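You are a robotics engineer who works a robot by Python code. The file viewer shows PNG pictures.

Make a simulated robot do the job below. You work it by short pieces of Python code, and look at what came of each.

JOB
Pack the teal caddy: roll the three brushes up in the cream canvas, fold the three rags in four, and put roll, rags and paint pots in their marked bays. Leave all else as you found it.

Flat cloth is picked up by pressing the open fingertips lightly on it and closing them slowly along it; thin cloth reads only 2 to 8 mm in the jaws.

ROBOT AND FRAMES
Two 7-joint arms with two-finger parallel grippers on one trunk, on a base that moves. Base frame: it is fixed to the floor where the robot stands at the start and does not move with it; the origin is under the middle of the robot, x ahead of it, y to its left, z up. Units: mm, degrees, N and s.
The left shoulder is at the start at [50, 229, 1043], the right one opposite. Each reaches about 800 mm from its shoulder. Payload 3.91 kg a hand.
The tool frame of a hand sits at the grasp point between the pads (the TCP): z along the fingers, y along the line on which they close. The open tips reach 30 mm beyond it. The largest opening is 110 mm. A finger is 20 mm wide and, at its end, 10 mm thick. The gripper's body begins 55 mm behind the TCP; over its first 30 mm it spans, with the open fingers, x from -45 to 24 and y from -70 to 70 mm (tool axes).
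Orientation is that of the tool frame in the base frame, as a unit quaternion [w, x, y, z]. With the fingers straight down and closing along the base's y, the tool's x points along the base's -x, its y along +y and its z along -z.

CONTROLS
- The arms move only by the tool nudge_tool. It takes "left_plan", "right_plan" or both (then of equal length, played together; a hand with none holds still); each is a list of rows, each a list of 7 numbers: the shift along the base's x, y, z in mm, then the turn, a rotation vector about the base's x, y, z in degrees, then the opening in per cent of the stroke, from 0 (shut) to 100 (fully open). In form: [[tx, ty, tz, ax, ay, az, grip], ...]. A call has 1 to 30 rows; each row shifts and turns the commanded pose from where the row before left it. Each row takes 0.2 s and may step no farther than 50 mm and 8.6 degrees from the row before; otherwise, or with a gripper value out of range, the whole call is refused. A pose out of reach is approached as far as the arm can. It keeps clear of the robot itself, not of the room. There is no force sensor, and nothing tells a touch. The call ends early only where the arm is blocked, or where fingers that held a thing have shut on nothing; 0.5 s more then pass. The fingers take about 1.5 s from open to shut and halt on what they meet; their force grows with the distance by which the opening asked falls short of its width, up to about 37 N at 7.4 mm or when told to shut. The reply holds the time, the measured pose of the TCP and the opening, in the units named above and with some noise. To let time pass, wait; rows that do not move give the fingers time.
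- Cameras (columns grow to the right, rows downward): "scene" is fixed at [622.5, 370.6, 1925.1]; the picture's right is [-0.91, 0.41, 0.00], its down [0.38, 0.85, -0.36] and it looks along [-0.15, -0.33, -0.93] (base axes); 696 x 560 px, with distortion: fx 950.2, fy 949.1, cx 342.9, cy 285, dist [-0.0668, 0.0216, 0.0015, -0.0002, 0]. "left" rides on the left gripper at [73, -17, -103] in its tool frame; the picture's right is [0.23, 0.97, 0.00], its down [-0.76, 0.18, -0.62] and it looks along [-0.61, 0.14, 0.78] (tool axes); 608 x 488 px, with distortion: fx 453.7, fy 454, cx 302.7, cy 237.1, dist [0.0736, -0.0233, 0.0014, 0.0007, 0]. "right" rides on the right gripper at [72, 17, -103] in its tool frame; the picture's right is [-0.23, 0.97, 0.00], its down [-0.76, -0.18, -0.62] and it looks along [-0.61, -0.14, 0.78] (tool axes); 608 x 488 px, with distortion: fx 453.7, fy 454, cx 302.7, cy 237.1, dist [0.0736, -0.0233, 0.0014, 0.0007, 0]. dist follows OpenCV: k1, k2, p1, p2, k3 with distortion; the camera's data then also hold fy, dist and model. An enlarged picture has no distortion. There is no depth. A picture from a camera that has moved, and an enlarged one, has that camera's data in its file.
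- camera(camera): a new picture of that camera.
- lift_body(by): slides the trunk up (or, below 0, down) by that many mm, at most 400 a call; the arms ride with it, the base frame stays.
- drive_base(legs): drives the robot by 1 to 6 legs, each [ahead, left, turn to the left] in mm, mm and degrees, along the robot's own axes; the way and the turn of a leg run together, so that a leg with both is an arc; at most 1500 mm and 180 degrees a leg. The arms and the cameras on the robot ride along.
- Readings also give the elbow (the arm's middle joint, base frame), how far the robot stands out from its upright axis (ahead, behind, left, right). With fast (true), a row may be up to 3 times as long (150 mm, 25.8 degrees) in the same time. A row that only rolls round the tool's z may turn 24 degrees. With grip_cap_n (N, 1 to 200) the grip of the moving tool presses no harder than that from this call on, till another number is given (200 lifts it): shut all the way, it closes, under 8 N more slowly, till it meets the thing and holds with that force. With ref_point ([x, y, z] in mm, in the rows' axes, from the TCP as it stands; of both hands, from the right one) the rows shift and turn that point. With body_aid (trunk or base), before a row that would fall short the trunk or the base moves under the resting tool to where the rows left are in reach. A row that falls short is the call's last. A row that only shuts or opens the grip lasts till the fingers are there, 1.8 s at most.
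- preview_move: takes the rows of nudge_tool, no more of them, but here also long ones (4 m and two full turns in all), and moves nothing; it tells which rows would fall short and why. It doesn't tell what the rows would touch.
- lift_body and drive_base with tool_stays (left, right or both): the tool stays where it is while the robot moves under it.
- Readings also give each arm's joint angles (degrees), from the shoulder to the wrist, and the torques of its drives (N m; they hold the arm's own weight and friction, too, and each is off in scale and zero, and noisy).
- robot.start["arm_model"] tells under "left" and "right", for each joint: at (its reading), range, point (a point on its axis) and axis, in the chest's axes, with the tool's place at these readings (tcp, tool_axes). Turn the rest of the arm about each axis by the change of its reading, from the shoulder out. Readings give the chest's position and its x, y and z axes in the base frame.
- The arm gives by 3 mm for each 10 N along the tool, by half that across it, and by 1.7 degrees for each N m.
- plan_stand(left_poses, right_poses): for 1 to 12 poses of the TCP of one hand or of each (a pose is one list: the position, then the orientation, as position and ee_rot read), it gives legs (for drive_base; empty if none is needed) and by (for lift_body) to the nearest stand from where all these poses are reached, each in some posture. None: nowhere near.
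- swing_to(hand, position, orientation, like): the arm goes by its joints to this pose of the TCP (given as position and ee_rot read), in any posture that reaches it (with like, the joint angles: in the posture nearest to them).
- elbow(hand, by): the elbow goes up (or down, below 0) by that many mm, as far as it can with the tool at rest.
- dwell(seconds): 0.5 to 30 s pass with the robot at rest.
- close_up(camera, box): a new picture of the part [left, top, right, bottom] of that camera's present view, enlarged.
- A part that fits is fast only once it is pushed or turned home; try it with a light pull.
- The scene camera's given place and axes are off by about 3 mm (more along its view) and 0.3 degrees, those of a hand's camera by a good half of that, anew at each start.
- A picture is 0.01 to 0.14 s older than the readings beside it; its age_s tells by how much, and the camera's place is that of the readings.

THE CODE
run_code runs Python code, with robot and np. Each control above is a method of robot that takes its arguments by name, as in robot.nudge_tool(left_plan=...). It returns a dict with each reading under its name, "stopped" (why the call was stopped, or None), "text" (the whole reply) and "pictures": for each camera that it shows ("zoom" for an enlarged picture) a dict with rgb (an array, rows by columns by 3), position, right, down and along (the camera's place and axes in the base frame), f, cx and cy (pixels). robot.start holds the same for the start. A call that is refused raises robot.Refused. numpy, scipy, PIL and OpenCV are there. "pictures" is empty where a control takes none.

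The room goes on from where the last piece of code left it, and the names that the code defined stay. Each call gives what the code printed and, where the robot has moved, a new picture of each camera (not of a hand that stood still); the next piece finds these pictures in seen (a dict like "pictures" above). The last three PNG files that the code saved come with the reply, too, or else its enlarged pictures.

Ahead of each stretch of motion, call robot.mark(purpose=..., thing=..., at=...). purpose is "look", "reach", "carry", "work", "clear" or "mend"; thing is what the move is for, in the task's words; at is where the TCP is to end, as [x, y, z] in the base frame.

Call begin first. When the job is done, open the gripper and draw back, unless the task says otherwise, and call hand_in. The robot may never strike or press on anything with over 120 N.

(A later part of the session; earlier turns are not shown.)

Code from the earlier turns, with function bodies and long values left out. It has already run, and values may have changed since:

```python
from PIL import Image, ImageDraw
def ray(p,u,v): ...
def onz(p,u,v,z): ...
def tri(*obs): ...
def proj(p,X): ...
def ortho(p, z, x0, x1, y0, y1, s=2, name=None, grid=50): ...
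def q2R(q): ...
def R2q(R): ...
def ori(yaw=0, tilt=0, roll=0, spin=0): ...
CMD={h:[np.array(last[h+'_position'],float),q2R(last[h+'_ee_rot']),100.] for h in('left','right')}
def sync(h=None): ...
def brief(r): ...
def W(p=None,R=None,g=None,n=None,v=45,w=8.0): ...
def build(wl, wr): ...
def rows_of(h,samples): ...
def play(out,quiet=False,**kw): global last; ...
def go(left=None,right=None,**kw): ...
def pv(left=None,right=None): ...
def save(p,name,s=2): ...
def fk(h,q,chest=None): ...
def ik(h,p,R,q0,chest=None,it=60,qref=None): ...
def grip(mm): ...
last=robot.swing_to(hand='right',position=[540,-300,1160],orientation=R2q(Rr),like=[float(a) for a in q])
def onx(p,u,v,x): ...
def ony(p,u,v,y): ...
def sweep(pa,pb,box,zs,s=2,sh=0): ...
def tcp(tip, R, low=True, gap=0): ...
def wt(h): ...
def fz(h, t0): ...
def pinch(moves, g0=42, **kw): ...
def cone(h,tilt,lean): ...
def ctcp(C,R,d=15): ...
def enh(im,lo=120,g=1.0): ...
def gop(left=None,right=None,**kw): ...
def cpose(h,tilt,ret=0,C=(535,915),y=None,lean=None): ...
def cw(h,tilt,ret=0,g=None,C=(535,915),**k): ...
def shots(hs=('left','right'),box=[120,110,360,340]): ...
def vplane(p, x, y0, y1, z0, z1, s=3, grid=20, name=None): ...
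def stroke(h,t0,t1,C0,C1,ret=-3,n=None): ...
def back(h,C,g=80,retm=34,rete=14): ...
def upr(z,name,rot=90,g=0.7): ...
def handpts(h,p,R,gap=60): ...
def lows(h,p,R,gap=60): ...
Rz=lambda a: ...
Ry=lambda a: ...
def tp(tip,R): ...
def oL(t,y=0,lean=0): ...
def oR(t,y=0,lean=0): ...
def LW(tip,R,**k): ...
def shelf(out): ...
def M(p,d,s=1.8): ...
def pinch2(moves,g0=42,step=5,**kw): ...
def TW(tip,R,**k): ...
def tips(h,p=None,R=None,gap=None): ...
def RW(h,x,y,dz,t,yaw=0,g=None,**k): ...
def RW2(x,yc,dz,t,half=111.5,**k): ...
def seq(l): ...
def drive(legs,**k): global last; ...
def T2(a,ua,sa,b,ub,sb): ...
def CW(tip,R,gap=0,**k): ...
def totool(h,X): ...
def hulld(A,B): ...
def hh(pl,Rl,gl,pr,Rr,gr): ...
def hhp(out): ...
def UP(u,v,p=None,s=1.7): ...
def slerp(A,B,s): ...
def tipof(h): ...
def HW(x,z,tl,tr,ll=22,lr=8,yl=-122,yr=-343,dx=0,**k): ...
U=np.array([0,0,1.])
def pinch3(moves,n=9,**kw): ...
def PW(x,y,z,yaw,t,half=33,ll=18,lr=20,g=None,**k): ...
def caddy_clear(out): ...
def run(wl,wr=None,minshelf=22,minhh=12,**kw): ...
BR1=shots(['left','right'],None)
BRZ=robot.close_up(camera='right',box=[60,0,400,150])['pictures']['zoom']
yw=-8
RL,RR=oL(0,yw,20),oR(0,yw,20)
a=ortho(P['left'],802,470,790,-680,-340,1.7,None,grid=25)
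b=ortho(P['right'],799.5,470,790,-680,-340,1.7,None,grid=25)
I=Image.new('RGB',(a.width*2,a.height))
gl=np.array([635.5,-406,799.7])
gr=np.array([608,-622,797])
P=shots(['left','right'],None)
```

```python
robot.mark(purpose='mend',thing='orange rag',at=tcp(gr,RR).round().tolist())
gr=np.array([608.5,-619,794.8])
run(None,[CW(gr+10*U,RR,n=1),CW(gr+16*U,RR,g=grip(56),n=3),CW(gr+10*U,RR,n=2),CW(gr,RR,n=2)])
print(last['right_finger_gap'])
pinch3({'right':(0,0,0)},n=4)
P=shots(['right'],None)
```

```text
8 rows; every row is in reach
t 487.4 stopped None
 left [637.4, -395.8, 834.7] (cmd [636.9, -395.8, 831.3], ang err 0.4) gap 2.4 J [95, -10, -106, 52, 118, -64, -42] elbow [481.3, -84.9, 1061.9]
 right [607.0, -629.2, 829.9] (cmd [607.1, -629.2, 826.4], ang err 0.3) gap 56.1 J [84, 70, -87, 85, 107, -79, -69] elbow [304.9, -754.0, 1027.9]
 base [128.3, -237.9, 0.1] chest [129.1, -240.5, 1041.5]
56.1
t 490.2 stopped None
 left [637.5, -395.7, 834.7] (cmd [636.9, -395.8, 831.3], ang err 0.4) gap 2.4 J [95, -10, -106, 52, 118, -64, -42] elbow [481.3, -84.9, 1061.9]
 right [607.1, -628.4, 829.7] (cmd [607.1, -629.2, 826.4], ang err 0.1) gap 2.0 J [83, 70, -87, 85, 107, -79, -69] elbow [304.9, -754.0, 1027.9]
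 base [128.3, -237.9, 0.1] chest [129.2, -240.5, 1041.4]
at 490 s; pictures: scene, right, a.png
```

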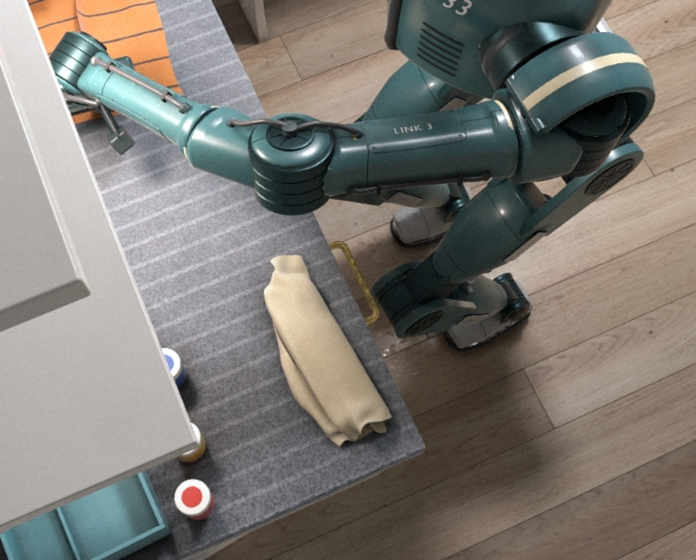

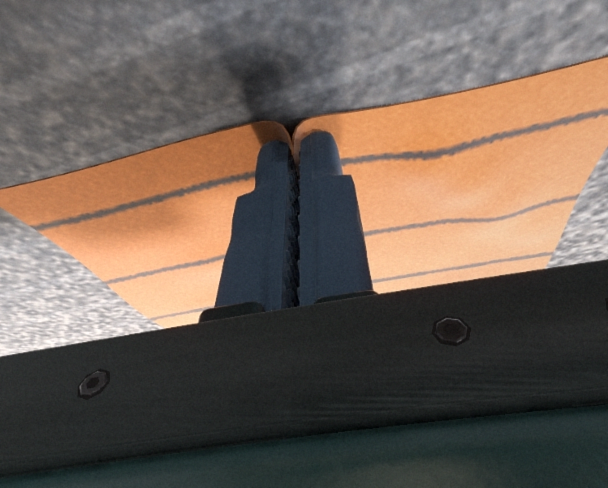

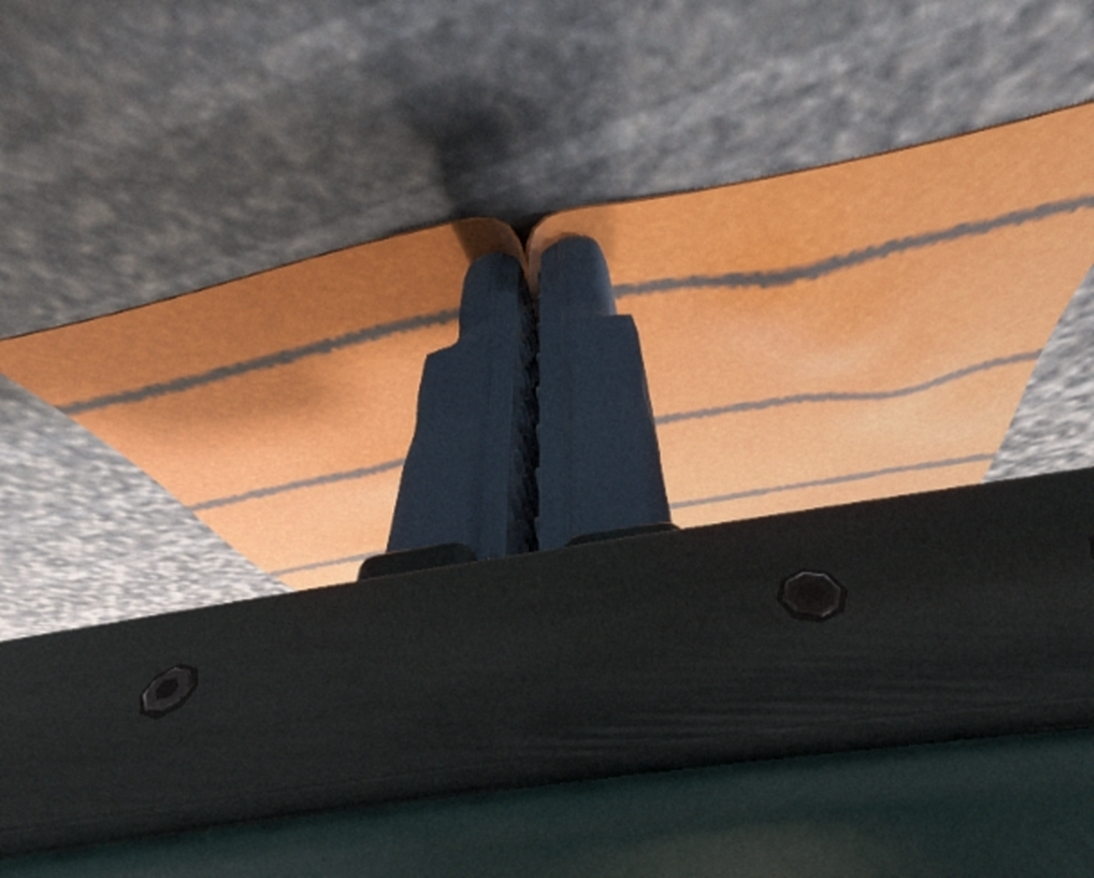

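```python
M(P['right'],{'s4 near':(1040,353,800),'s4 far':(193,508,800),'s5 far':(62,412,800)})
M(P['left'] if 'left' in P else robot.camera(camera='left')['pictures']['left'],{'s1 far':(1063,370,802),'s2 near':(12,318,802),'s2 far':(948,483,802)})
d=tipof('left')-tipof('right');hf=np.hypot(*d[:2])/2;m0=(tipof('left')+tipof('right'))/2;y0=np.degrees(np.arctan2(-d[0],d[1]));print(m0,hf,y0)
k=dict(half=hf,ll=20,lr=20)
path=[(m0[0],m0[1],822,y0,0),(m0[0],m0[1]+10,885,y0,3),(625,-470,935,-4,12),(640,-330,945,8,28),(658,-222,935,20,40)]
wl,wr=seq([PW(*p,v=35,**k) for p in path])
robot.mark(purpose='work',thing='orange rag',at=wl[-1]['p'].round().tolist())
run(wl,wr)
P=shots(['left','right'],[40,60,300,320])
```

```text
s4 near [ 516.9 -548.8  800. ]
s4 far [ 721.8 -575.2  800. ]
s5 far [ 714.6 -622.8  800. ]
s1 far [ 740.5 -419.1  802. ]
s2 near [ 524.4 -439.1  802. ]
s2 far [ 742.2 -467.7  802. ]
[ 622.         -512.5         800.67020143] 107.35222401049734 -7.224315694045337
14 rows; every row is in reach
t 494.1 stopped None
 left [601.3, -116.4, 958.0] (cmd [600.7, -117.7, 958.1], ang err 0.3) gap 2.4 J [134, 37, -127, 127, 65, -55, 21] elbow [372.0, 164.2, 1211.0]
 right [681.5, -338.5, 956.9] (cmd [681.2, -338.7, 955.1], ang err 0.2) gap 2.0 J [90, 45, -80, 101, 86, -56, -60] elbow [414.1, -672.9, 1044.2]
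 base [128.3, -237.9, 0.1] chest [129.6, -240.6, 1041.6]
at 495 s; pictures: scene, right, left, a.png, b.png, c.png
```

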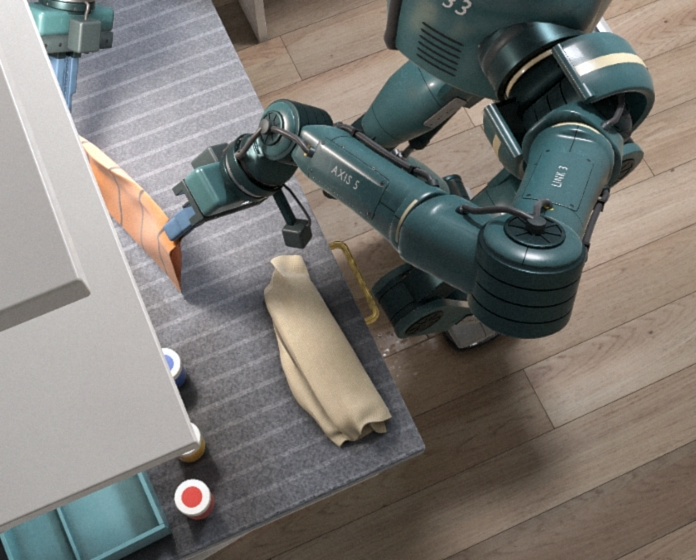

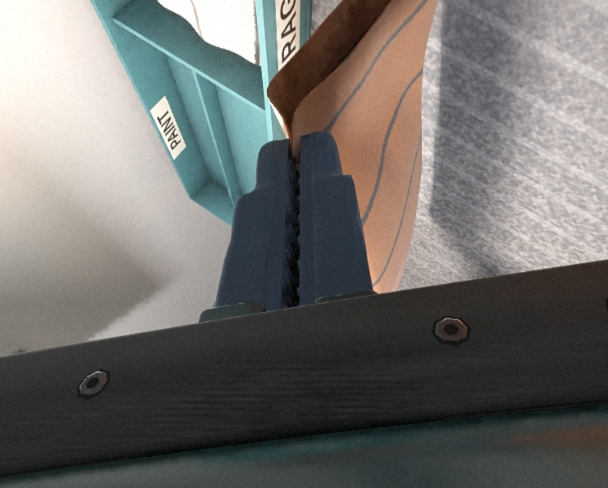

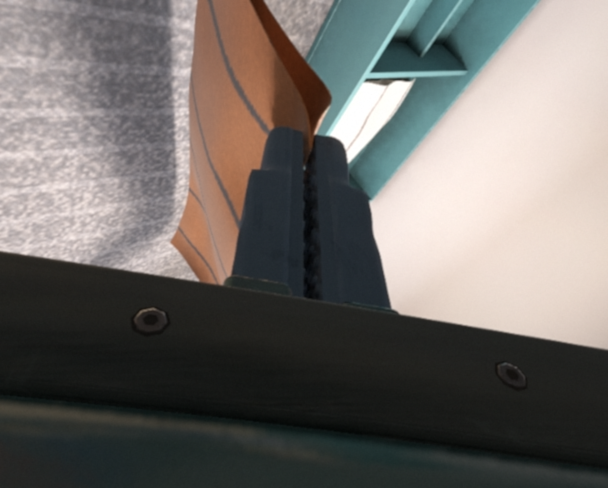

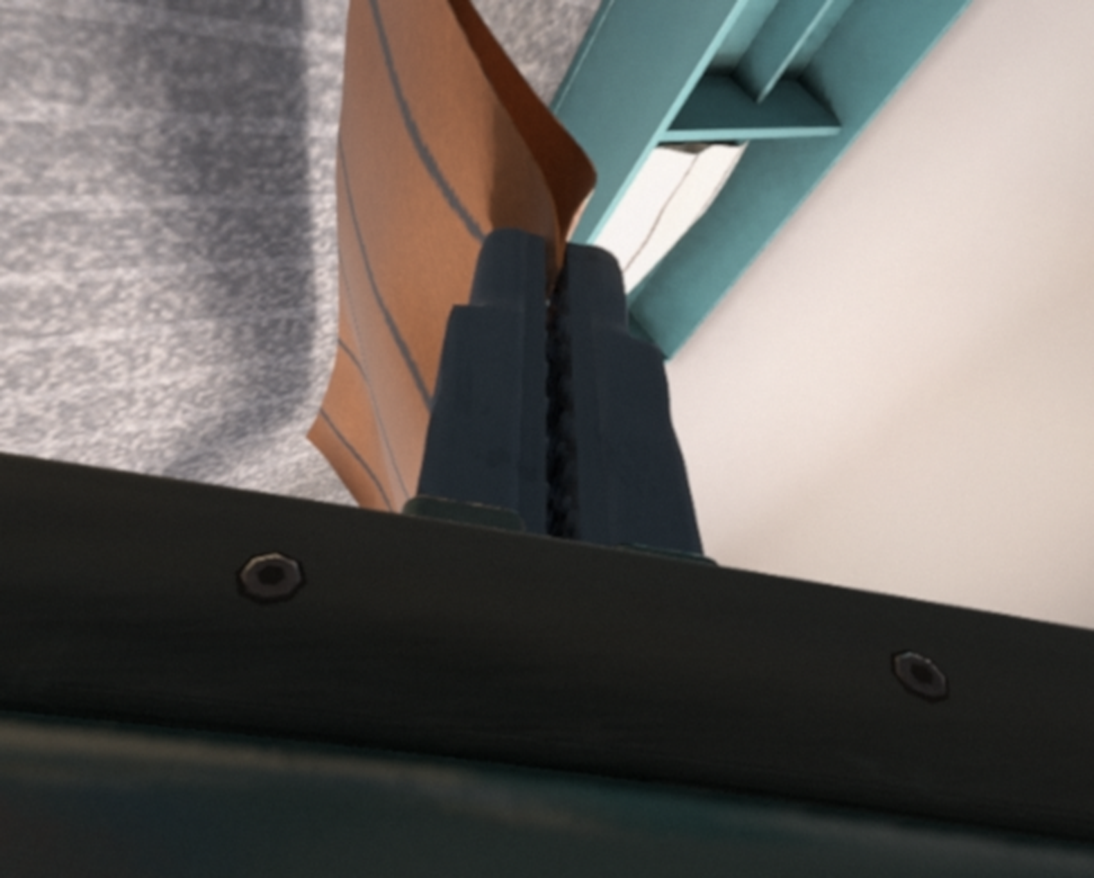

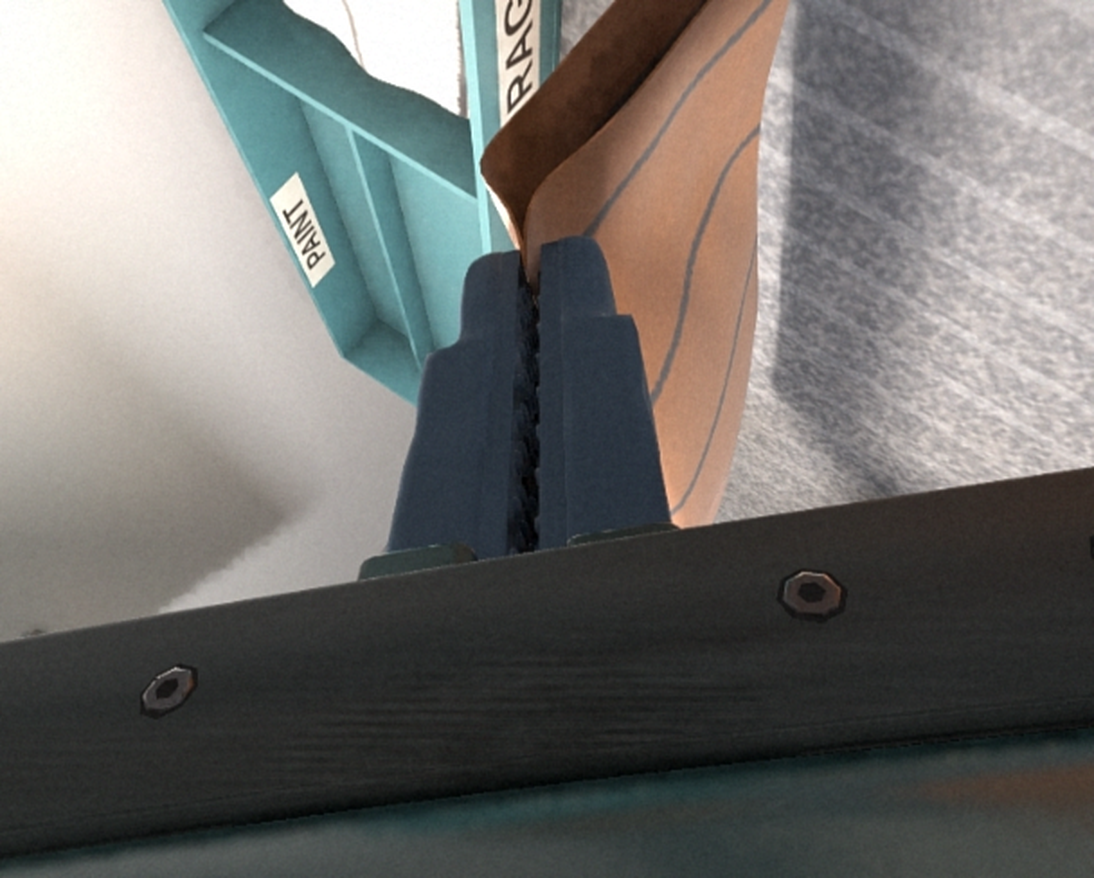

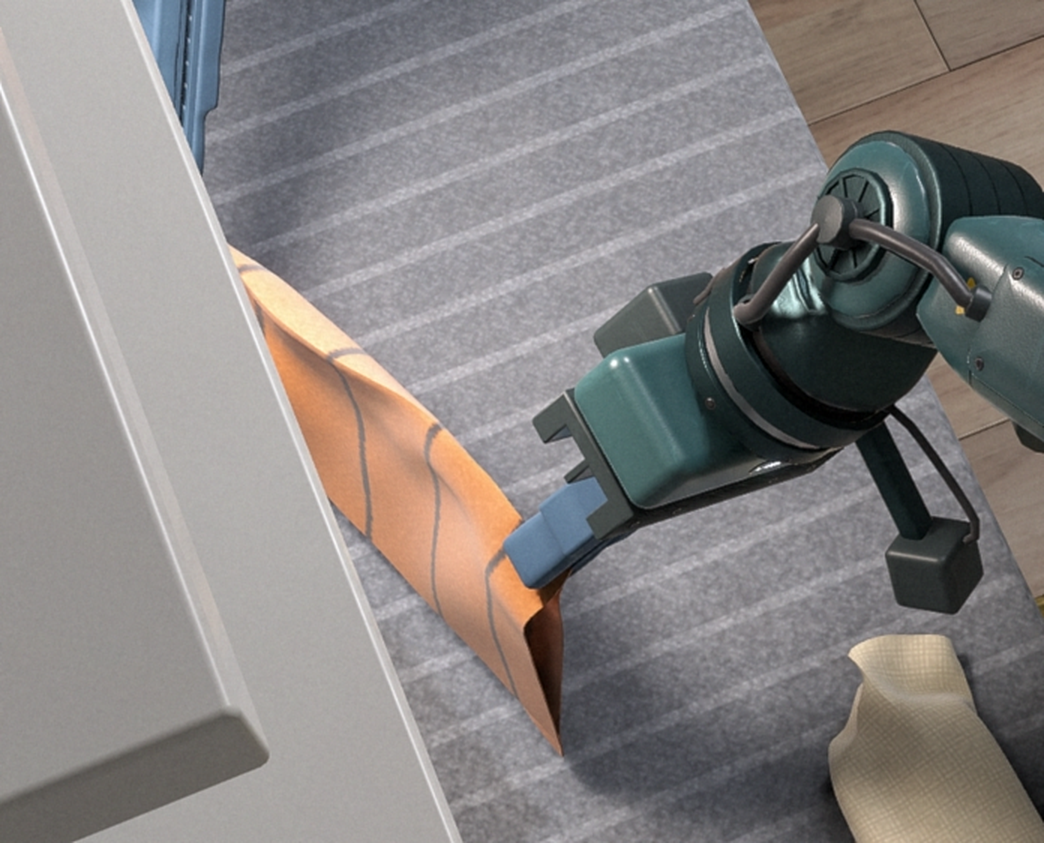

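```python
f=Rz(20).apply([1,0,0]);c=Rz(20).apply([0,1,0])
e=np.array([556,-259,0.])
def at(s,z): return (e+s*f)[0],(e+s*f)[1],z
path=[(*at(102,908),20,40),(*at(68,880),20,40),(*at(32,845),20,37),(*at(0,817),20,32)]
wl,wr=seq([PW(*p,v=18,**k) for p in path])
robot.mark(purpose='work',thing='orange rag',at=wl[-1]['p'].round().tolist())
if run(wl,wr):
    robot.mark(purpose='clear',thing='orange rag',at=[520,-150,900])
    wl,wr=seq([PW(*at(-4,821),20,32,g=grip(22),n=2,**k),PW(*at(-22,850),20,28,g=grip(28),n=2,**k),PW(*at(0,885),10,15,g=grip(50),n=3,**k)])
    run(wl,wr)
P=shots(['left','right'],[40,60,300,320])
```

```text
11 rows; every row is in reach
t 497.3 stopped None
 left [502.7, -152.5, 842.1] (cmd [501.7, -153.6, 842.4], ang err 0.4) gap 2.4 J [114, 31, -125, 140, 46, -67, 47] elbow [435.0, 132.0, 1143.1]
 right [582.5, -375.3, 840.8] (cmd [582.2, -374.6, 839.4], ang err 0.0) gap 2.0 J [80, 58, -88, 120, 76, -50, -52] elbow [356.1, -723.0, 1010.0]
 base [128.3, -237.9, 0.1] chest [129.7, -240.6, 1041.2]
7 rows; every row is in reach
t 499.2 stopped None
 left [529.3, -143.1, 913.3] (cmd [528.4, -144.4, 913.7], ang err 0.5) gap 50.3 J [124, 43, -119, 128, 92, -52, 0] elbow [380.9, 186.9, 1169.0]
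 right [568.8, -376.5, 912.9] (cmd [569.2, -376.1, 910.7], ang err 0.3) gap 49.6 J [92, 53, -84, 116, 95, -72, -40] elbow [382.0, -705.0, 1050.2]
 base [128.3, -237.9, 0.1] chest [129.4, -240.8, 1042.2]
at 499 s; pictures: scene, right, left, a.png, b.png, c.png
```

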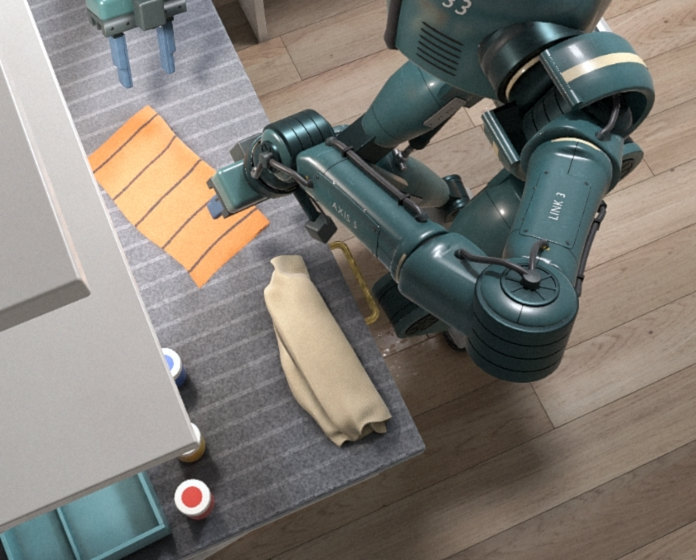

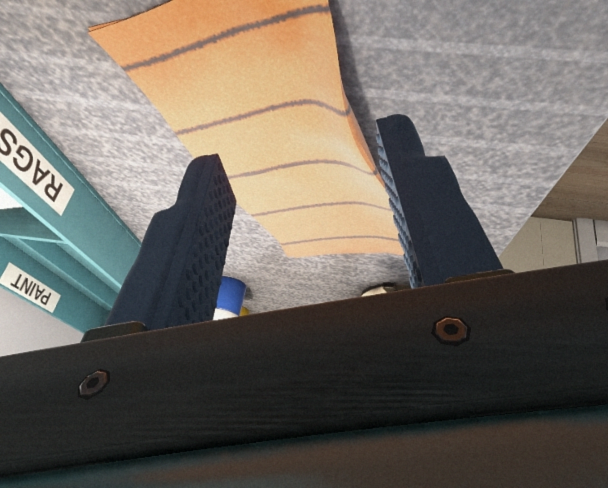

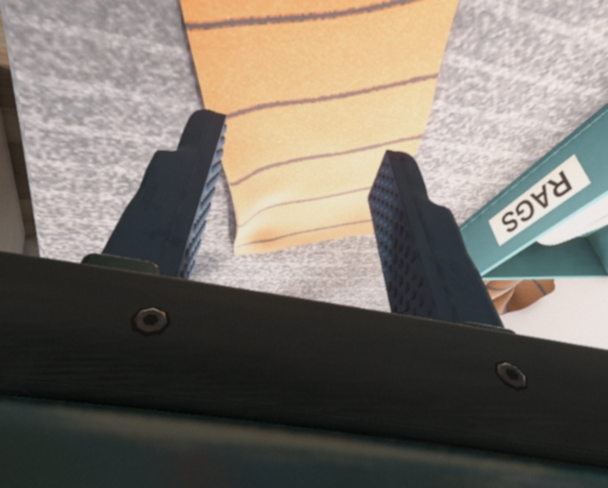

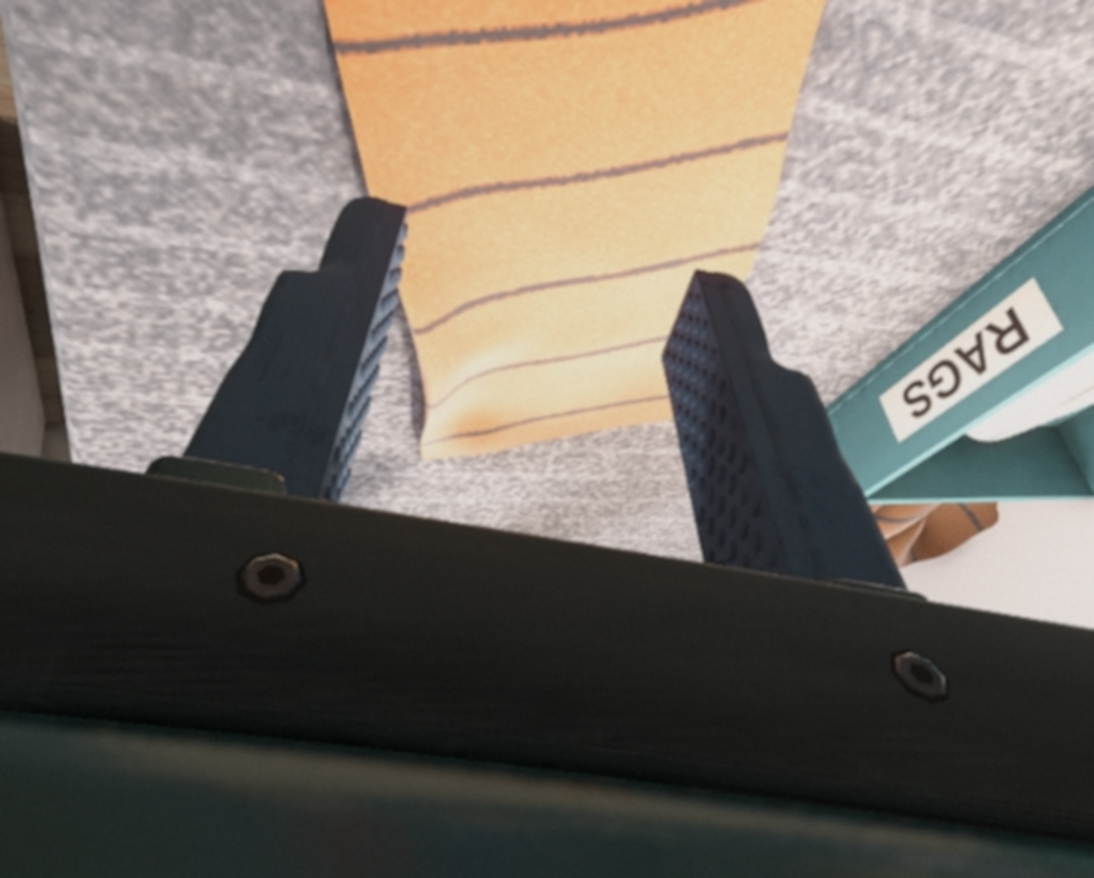

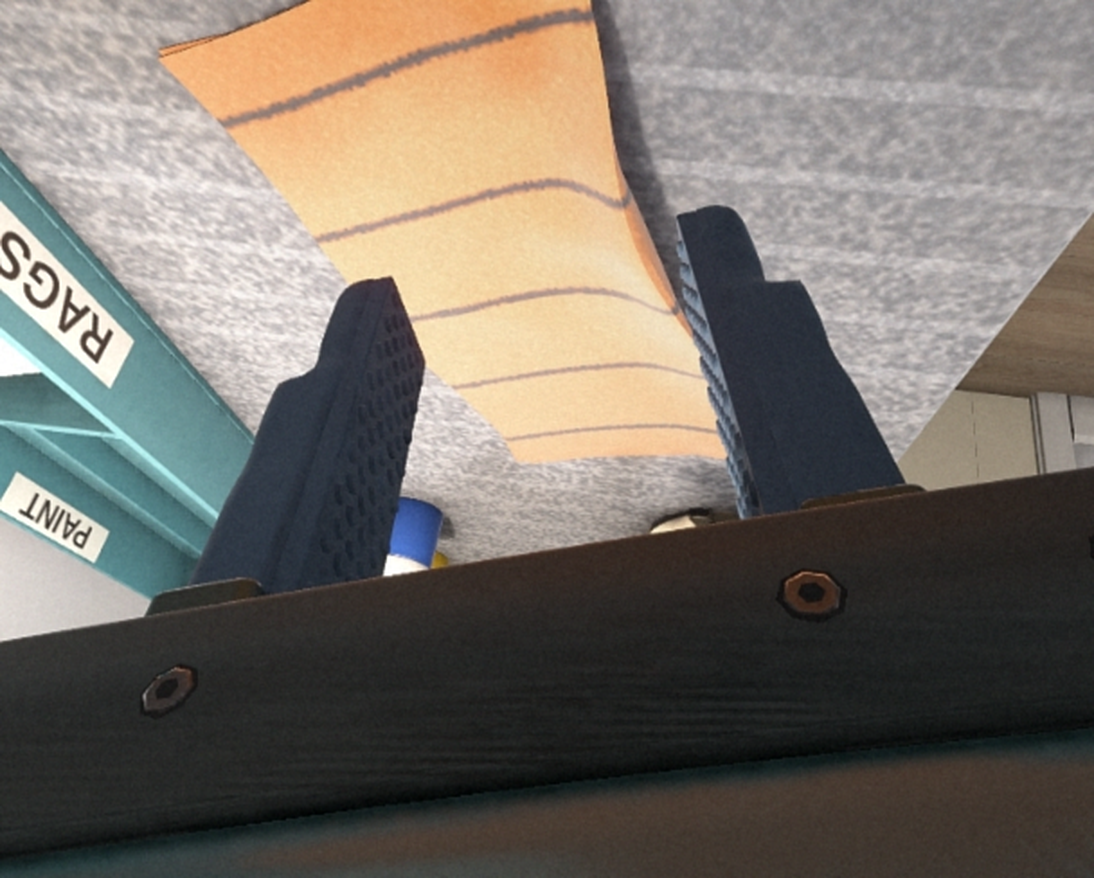

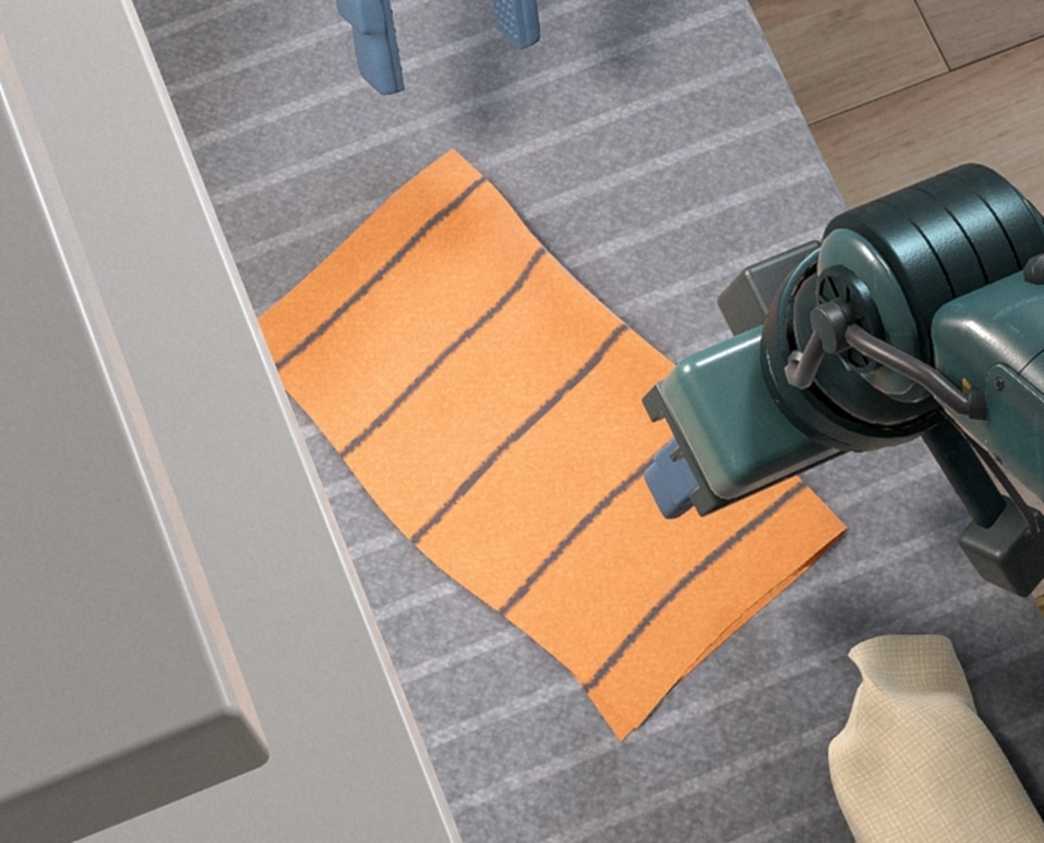

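```python
M(P['z'],{'mid far':(414,541,804),'mid near':(626,327,815),'s2 far':(502,610,804),'s4 far':(342,455,804),'Lfold':(847,529,805),'Rfold':(453,149,805),'Lc':(623,740,804)},1.5)
M(P['left'],{'mid far':(759,244,804),'mid near':(416,331,815),'s2 far':(788,135,804)})
print(T2(P['z'],(626,327),1.5,P['left'],(416,331),1.8),T2(P['right'],(672,312),1.8,P['left'],(416,331),1.8),T2(P['right'],(672,312),1.8,P['z'],(626,327),1.5))
zz=robot.close_up(camera='scene',box=[100,180,210,290])['pictures']['zoom'];save(zz,'c.png',1.5)
```

```text
mid far [ 661.2 -206.8  804. ]
mid near [ 548.9 -257.2  815. ]
s2 far [ 639.1 -163.8  804. ]
s4 far [ 675.2 -255.2  804. ]
Lfold [ 499.4 -140.4  805. ]
Rfold [ 585.  -372.6  805. ]
Lc [614.7 -92.1 804. ]
mid far [ 658.3 -209.1  804. ]
mid near [ 548.8 -259.5  815. ]
s2 far [ 637.9 -166.5  804. ]
(array([ 548.4, -256.7,  816.7]), [0.7, 0.7]) (array([ 549.2, -263.8,  811.6]), [1.0, 1.0]) (array([ 548.4, -260.6,  808.9]), [0.1, 0.1])
at 499 s; pictures: c.png
```

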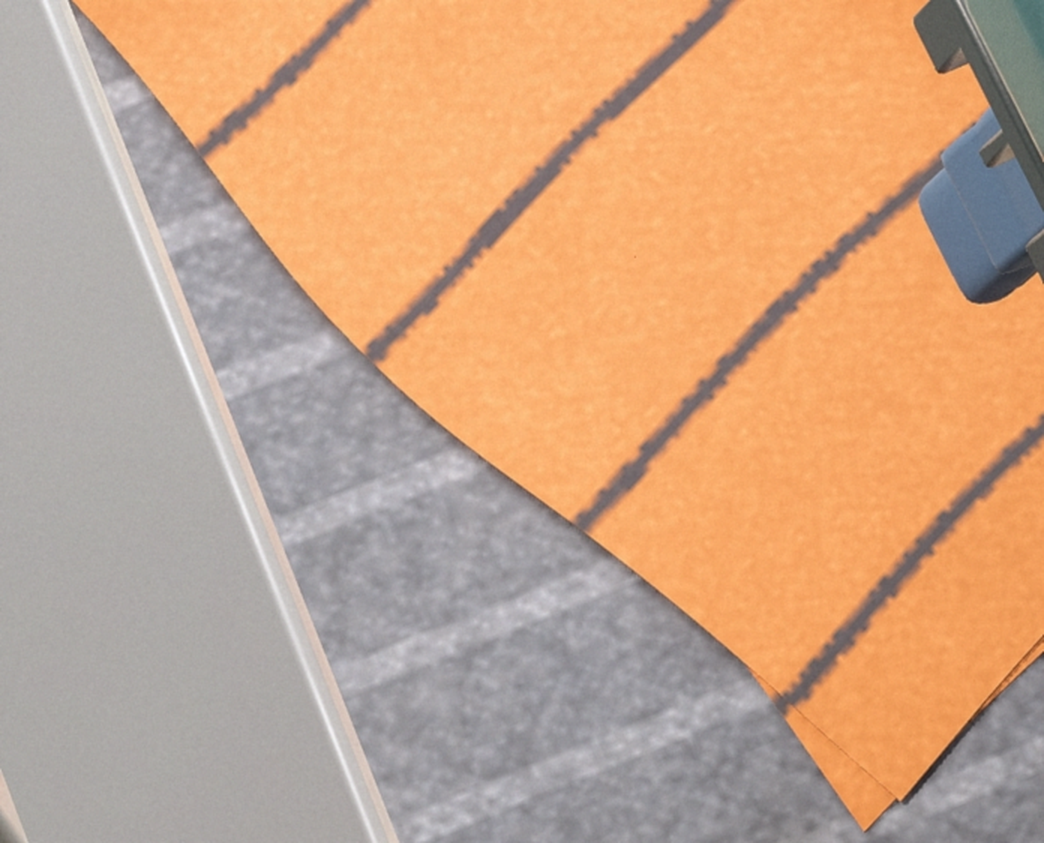

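```python
yw=-65.2;f=Rz(yw+90).apply([1,0,0])
RL,RR=oL(0,yw,18),oR(0,yw,20)
gl=np.array([659,-212.5,800])-31*f;gr=np.array([549.5,-266,796.3])+24.5*f;print(gl,gr)
wl=[CW((590,-165,872),oL(7,-28,19),g=grip(54)),CW(gl+36*U,RL),CW(gl+12*U,RL,n=1),CW(gl,RL,n=2)]
wr=[CW((565,-315,872),oR(7,-28,20),g=grip(54)),CW(gr+36*U,RR),CW(gr+12*U,RR,n=1),CW(gr,RR,n=2)]
robot.mark(purpose='reach',thing='orange rag',at=wl[-1]['p'].round().tolist())
run(wl,wr)
P=shots(['left','right'],None)
```

```text
[ 630.85889817 -225.50301456  800.        ] [ 571.74054822 -255.72342398  796.3       ]
13 rows; every row is in reach
t 502.1 stopped None
 left [639.3, -220.7, 835.8] (cmd [639.3, -221.6, 831.6], ang err 0.4) gap 53.0 J [96, 9, -108, 61, 121, -84, -108] elbow [487.0, 17.1, 1070.2]
 right [562.6, -260.7, 831.4] (cmd [562.4, -260.0, 827.9], ang err 0.3) gap 52.7 J [88, 26, -94, 112, 69, -76, 65] elbow [468.0, -586.1, 1033.0]
 base [128.3, -237.9, 0.1] chest [128.7, -240.8, 1042.1]
at 502 s; pictures: scene, right, left, a.png, b.png
```

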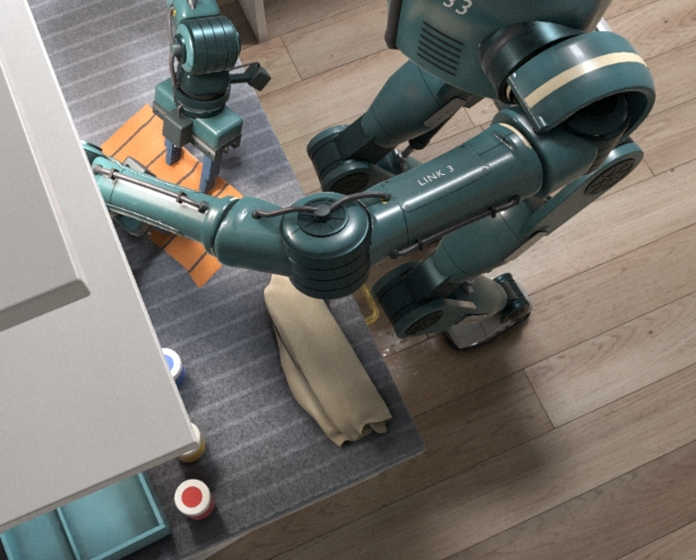

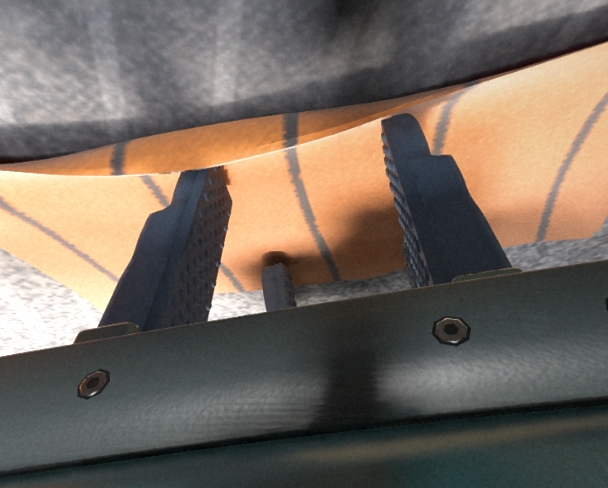

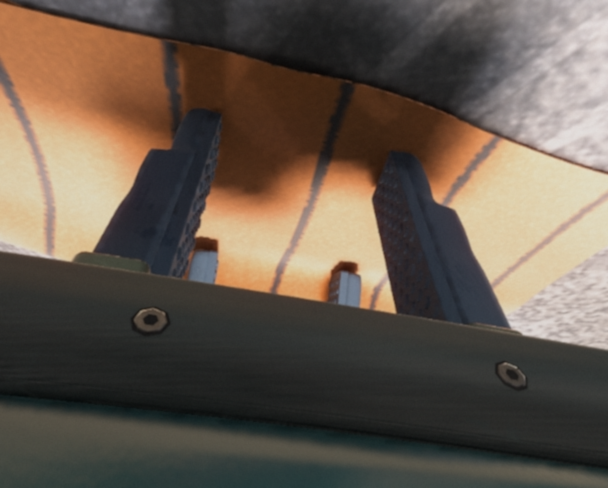

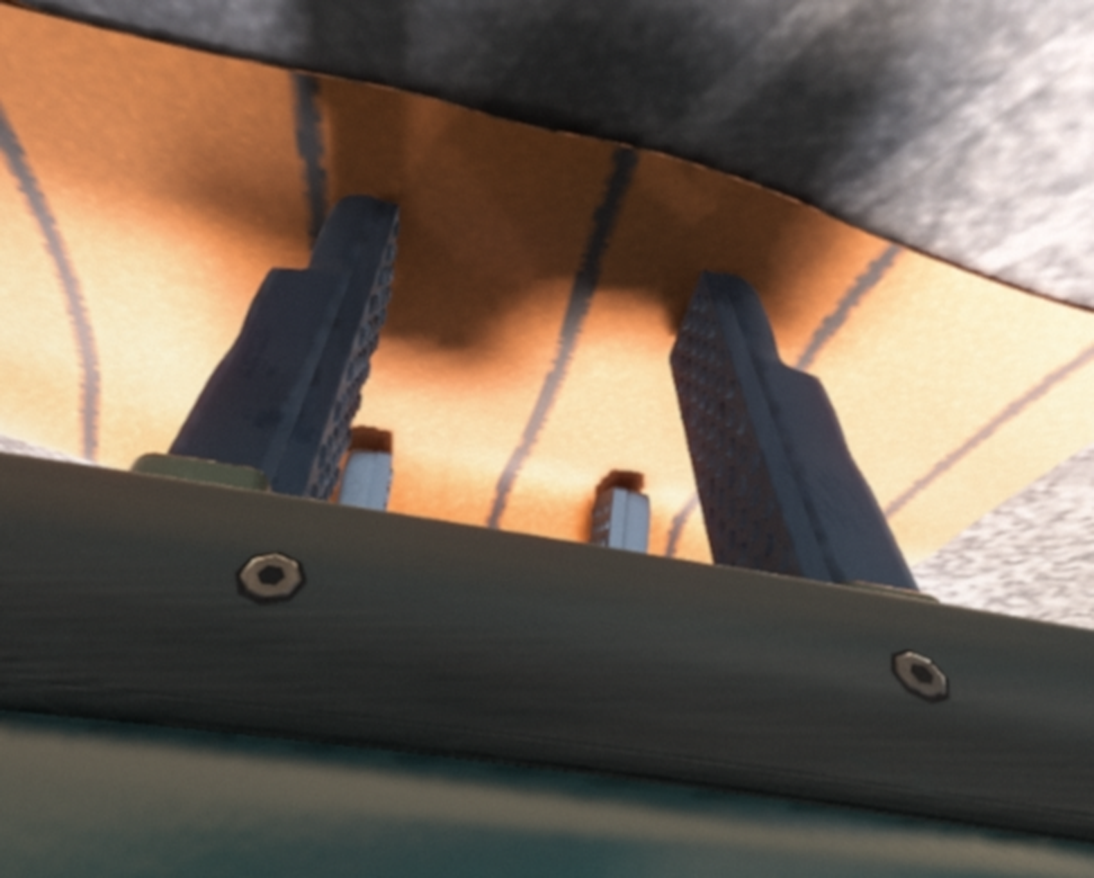

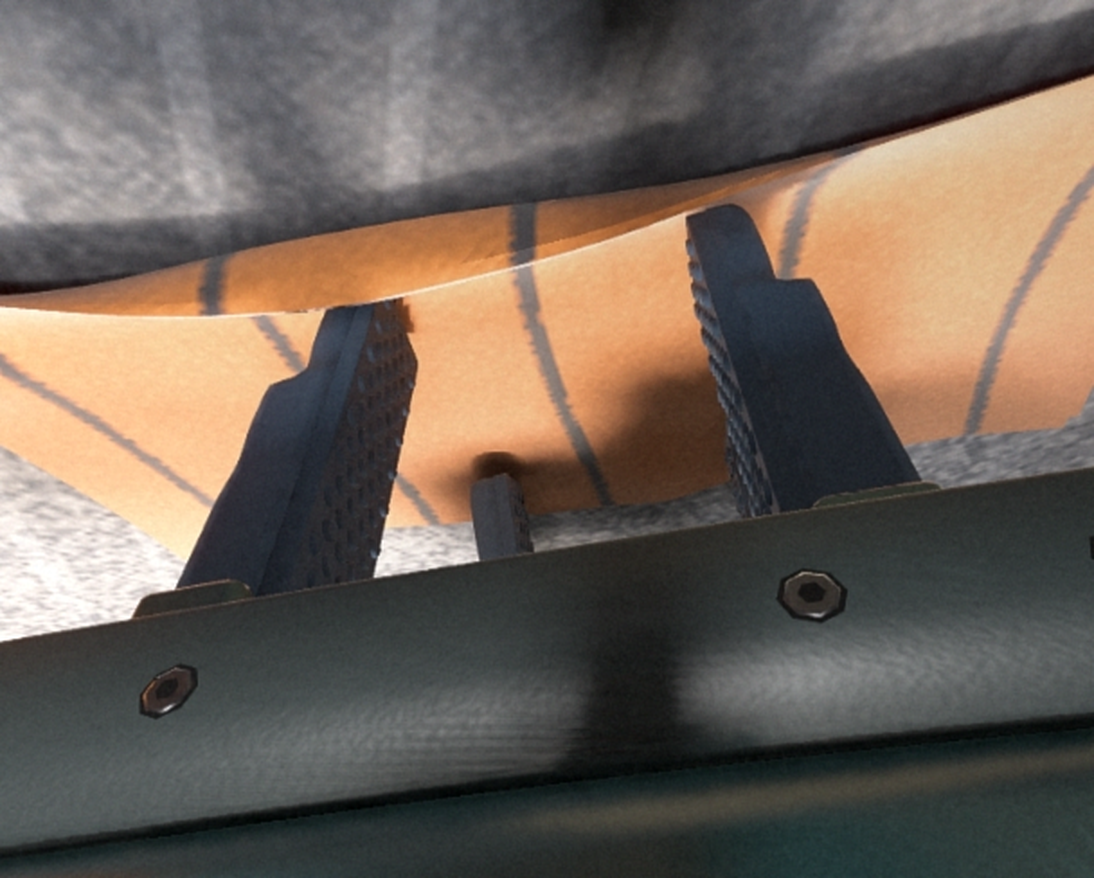

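```python
c=Rz(yw+90).apply([0,1,0]);g0=gl.copy();gl=gl-6.5*c
run([CW(g0+9*U,RL,n=1),CW(gl+9*U,RL,n=1),CW(gl,RL,n=2)],None)
robot.mark(purpose='work',thing='orange rag',at=tcp(gl,RL).round().tolist())
pinch3({'left':(0,0,0),'right':(0,0,0)},n=4)
P=shots(['left','right'],None)
```

```text
4 rows; every row is in reach
t 503.4 stopped None
 left [641.2, -226.4, 835.7] (cmd [642.0, -227.5, 831.6], ang err 0.3) gap 53.4 J [96, 7, -107, 59, 121, -85, -108] elbow [488.0, 10.0, 1067.0]
 right [562.5, -260.5, 831.3] (cmd [562.4, -260.0, 827.9], ang err 0.2) gap 52.7 J [88, 26, -95, 112, 68, -77, 65] elbow [468.0, -585.0, 1032.8]
 base [128.3, -237.9, 0.1] chest [128.6, -240.6, 1042.0]
t 511.2 stopped None
 left [641.3, -226.6, 835.7] (cmd [642.0, -227.5, 831.6], ang err 0.3) gap 2.0 J [96, 8, -107, 59, 121, -85, -108] elbow [488.1, 10.0, 1065.9]
 right [562.8, -260.2, 831.0] (cmd [562.4, -260.0, 827.9], ang err 0.2) gap 2.4 J [88, 26, -95, 112, 68, -77, 65] elbow [468.0, -585.0, 1032.8]
 base [128.3, -237.9, 0.1] chest [128.7, -240.6, 1041.8]
at 511 s; pictures: scene, right, left, a.png, b.png
```

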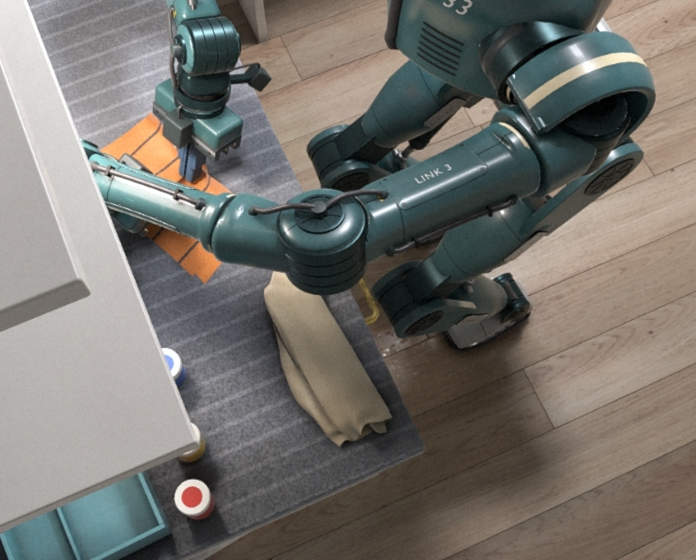

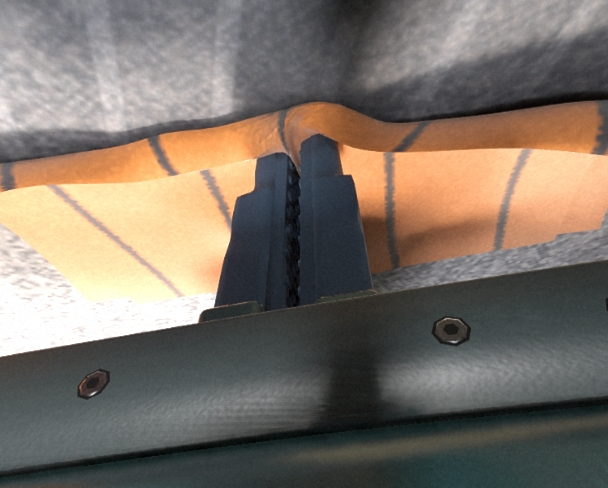

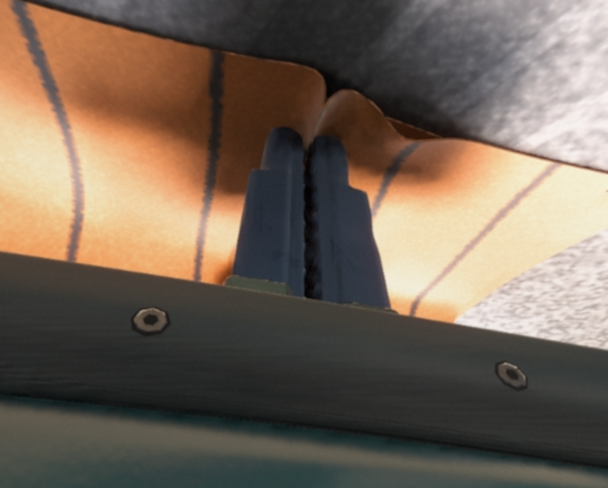

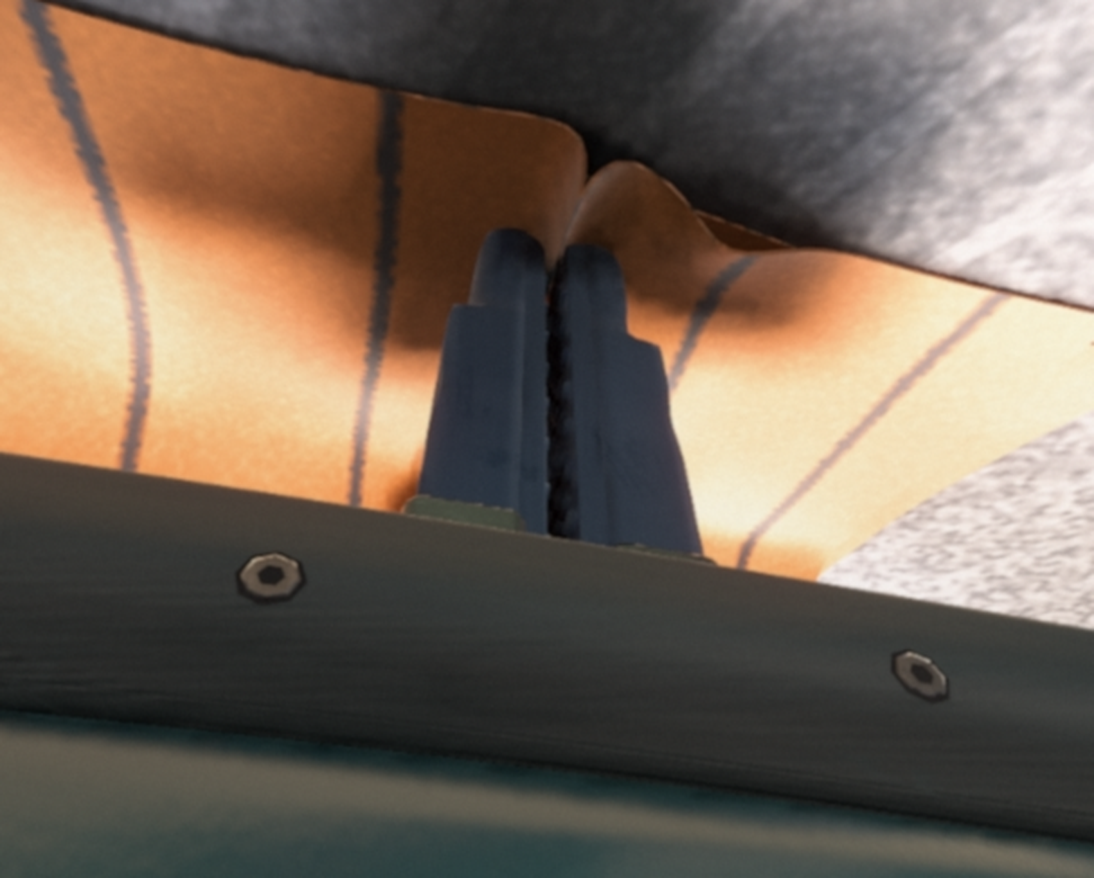

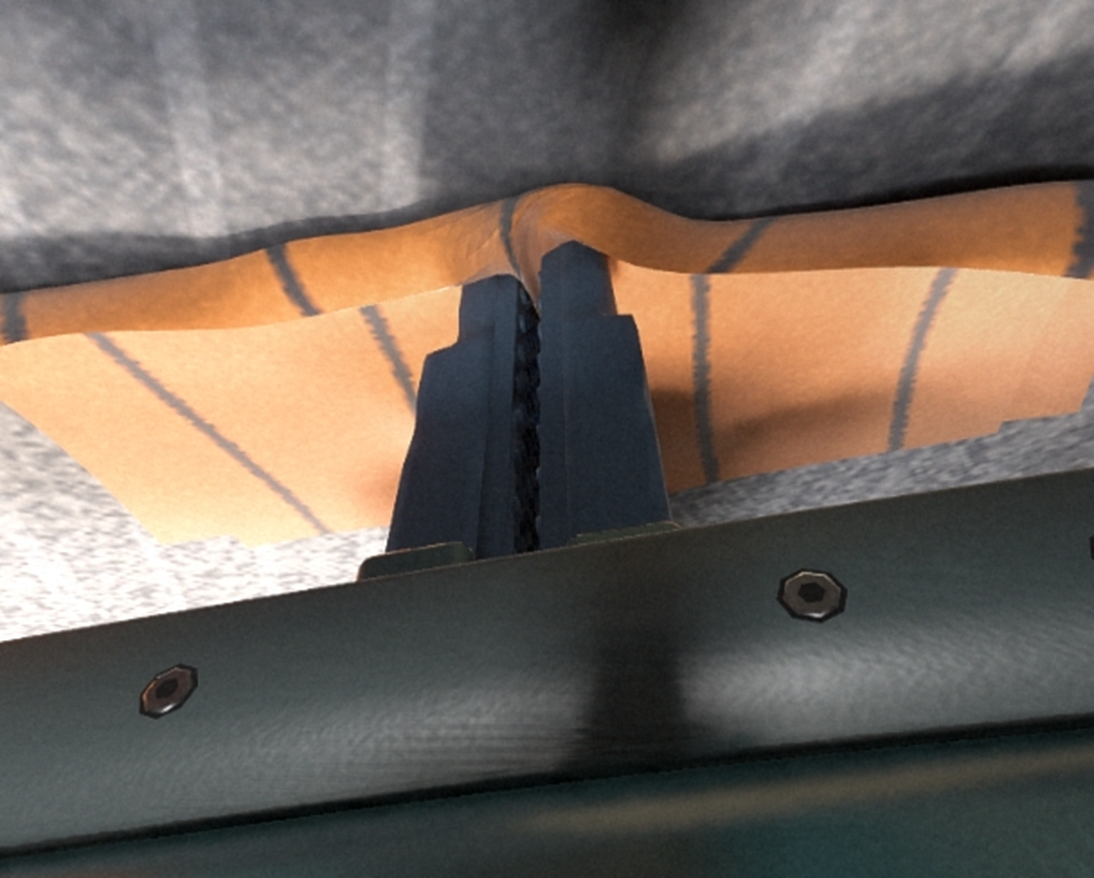

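```python
run([CW(gl+14*U,RL,n=2),CW(gl+44*U,RL,n=4)],[CW(gr+14*U,RR,n=2),CW(gr+46*U,RR,n=4)])
P=shots(['left','right'],[60,70,300,300])
```

```text
6 rows; every row is in reach
t 512.9 stopped None
 left [641.6, -226.1, 875.3] (cmd [642.0, -227.5, 875.6], ang err 0.3) gap 2.0 J [100, 8, -106, 59, 123, -88, -108] elbow [485.1, 11.9, 1088.0]
 right [563.0, -260.4, 875.1] (cmd [562.4, -260.0, 873.9], ang err 0.2) gap 2.4 J [92, 26, -90, 112, 74, -81, 64] elbow [468.1, -585.9, 1054.1]
 base [128.3, -237.9, 0.1] chest [129.6, -240.7, 1041.4]
at 513 s; pictures: scene, right, left, a.png, b.png, c.png
```

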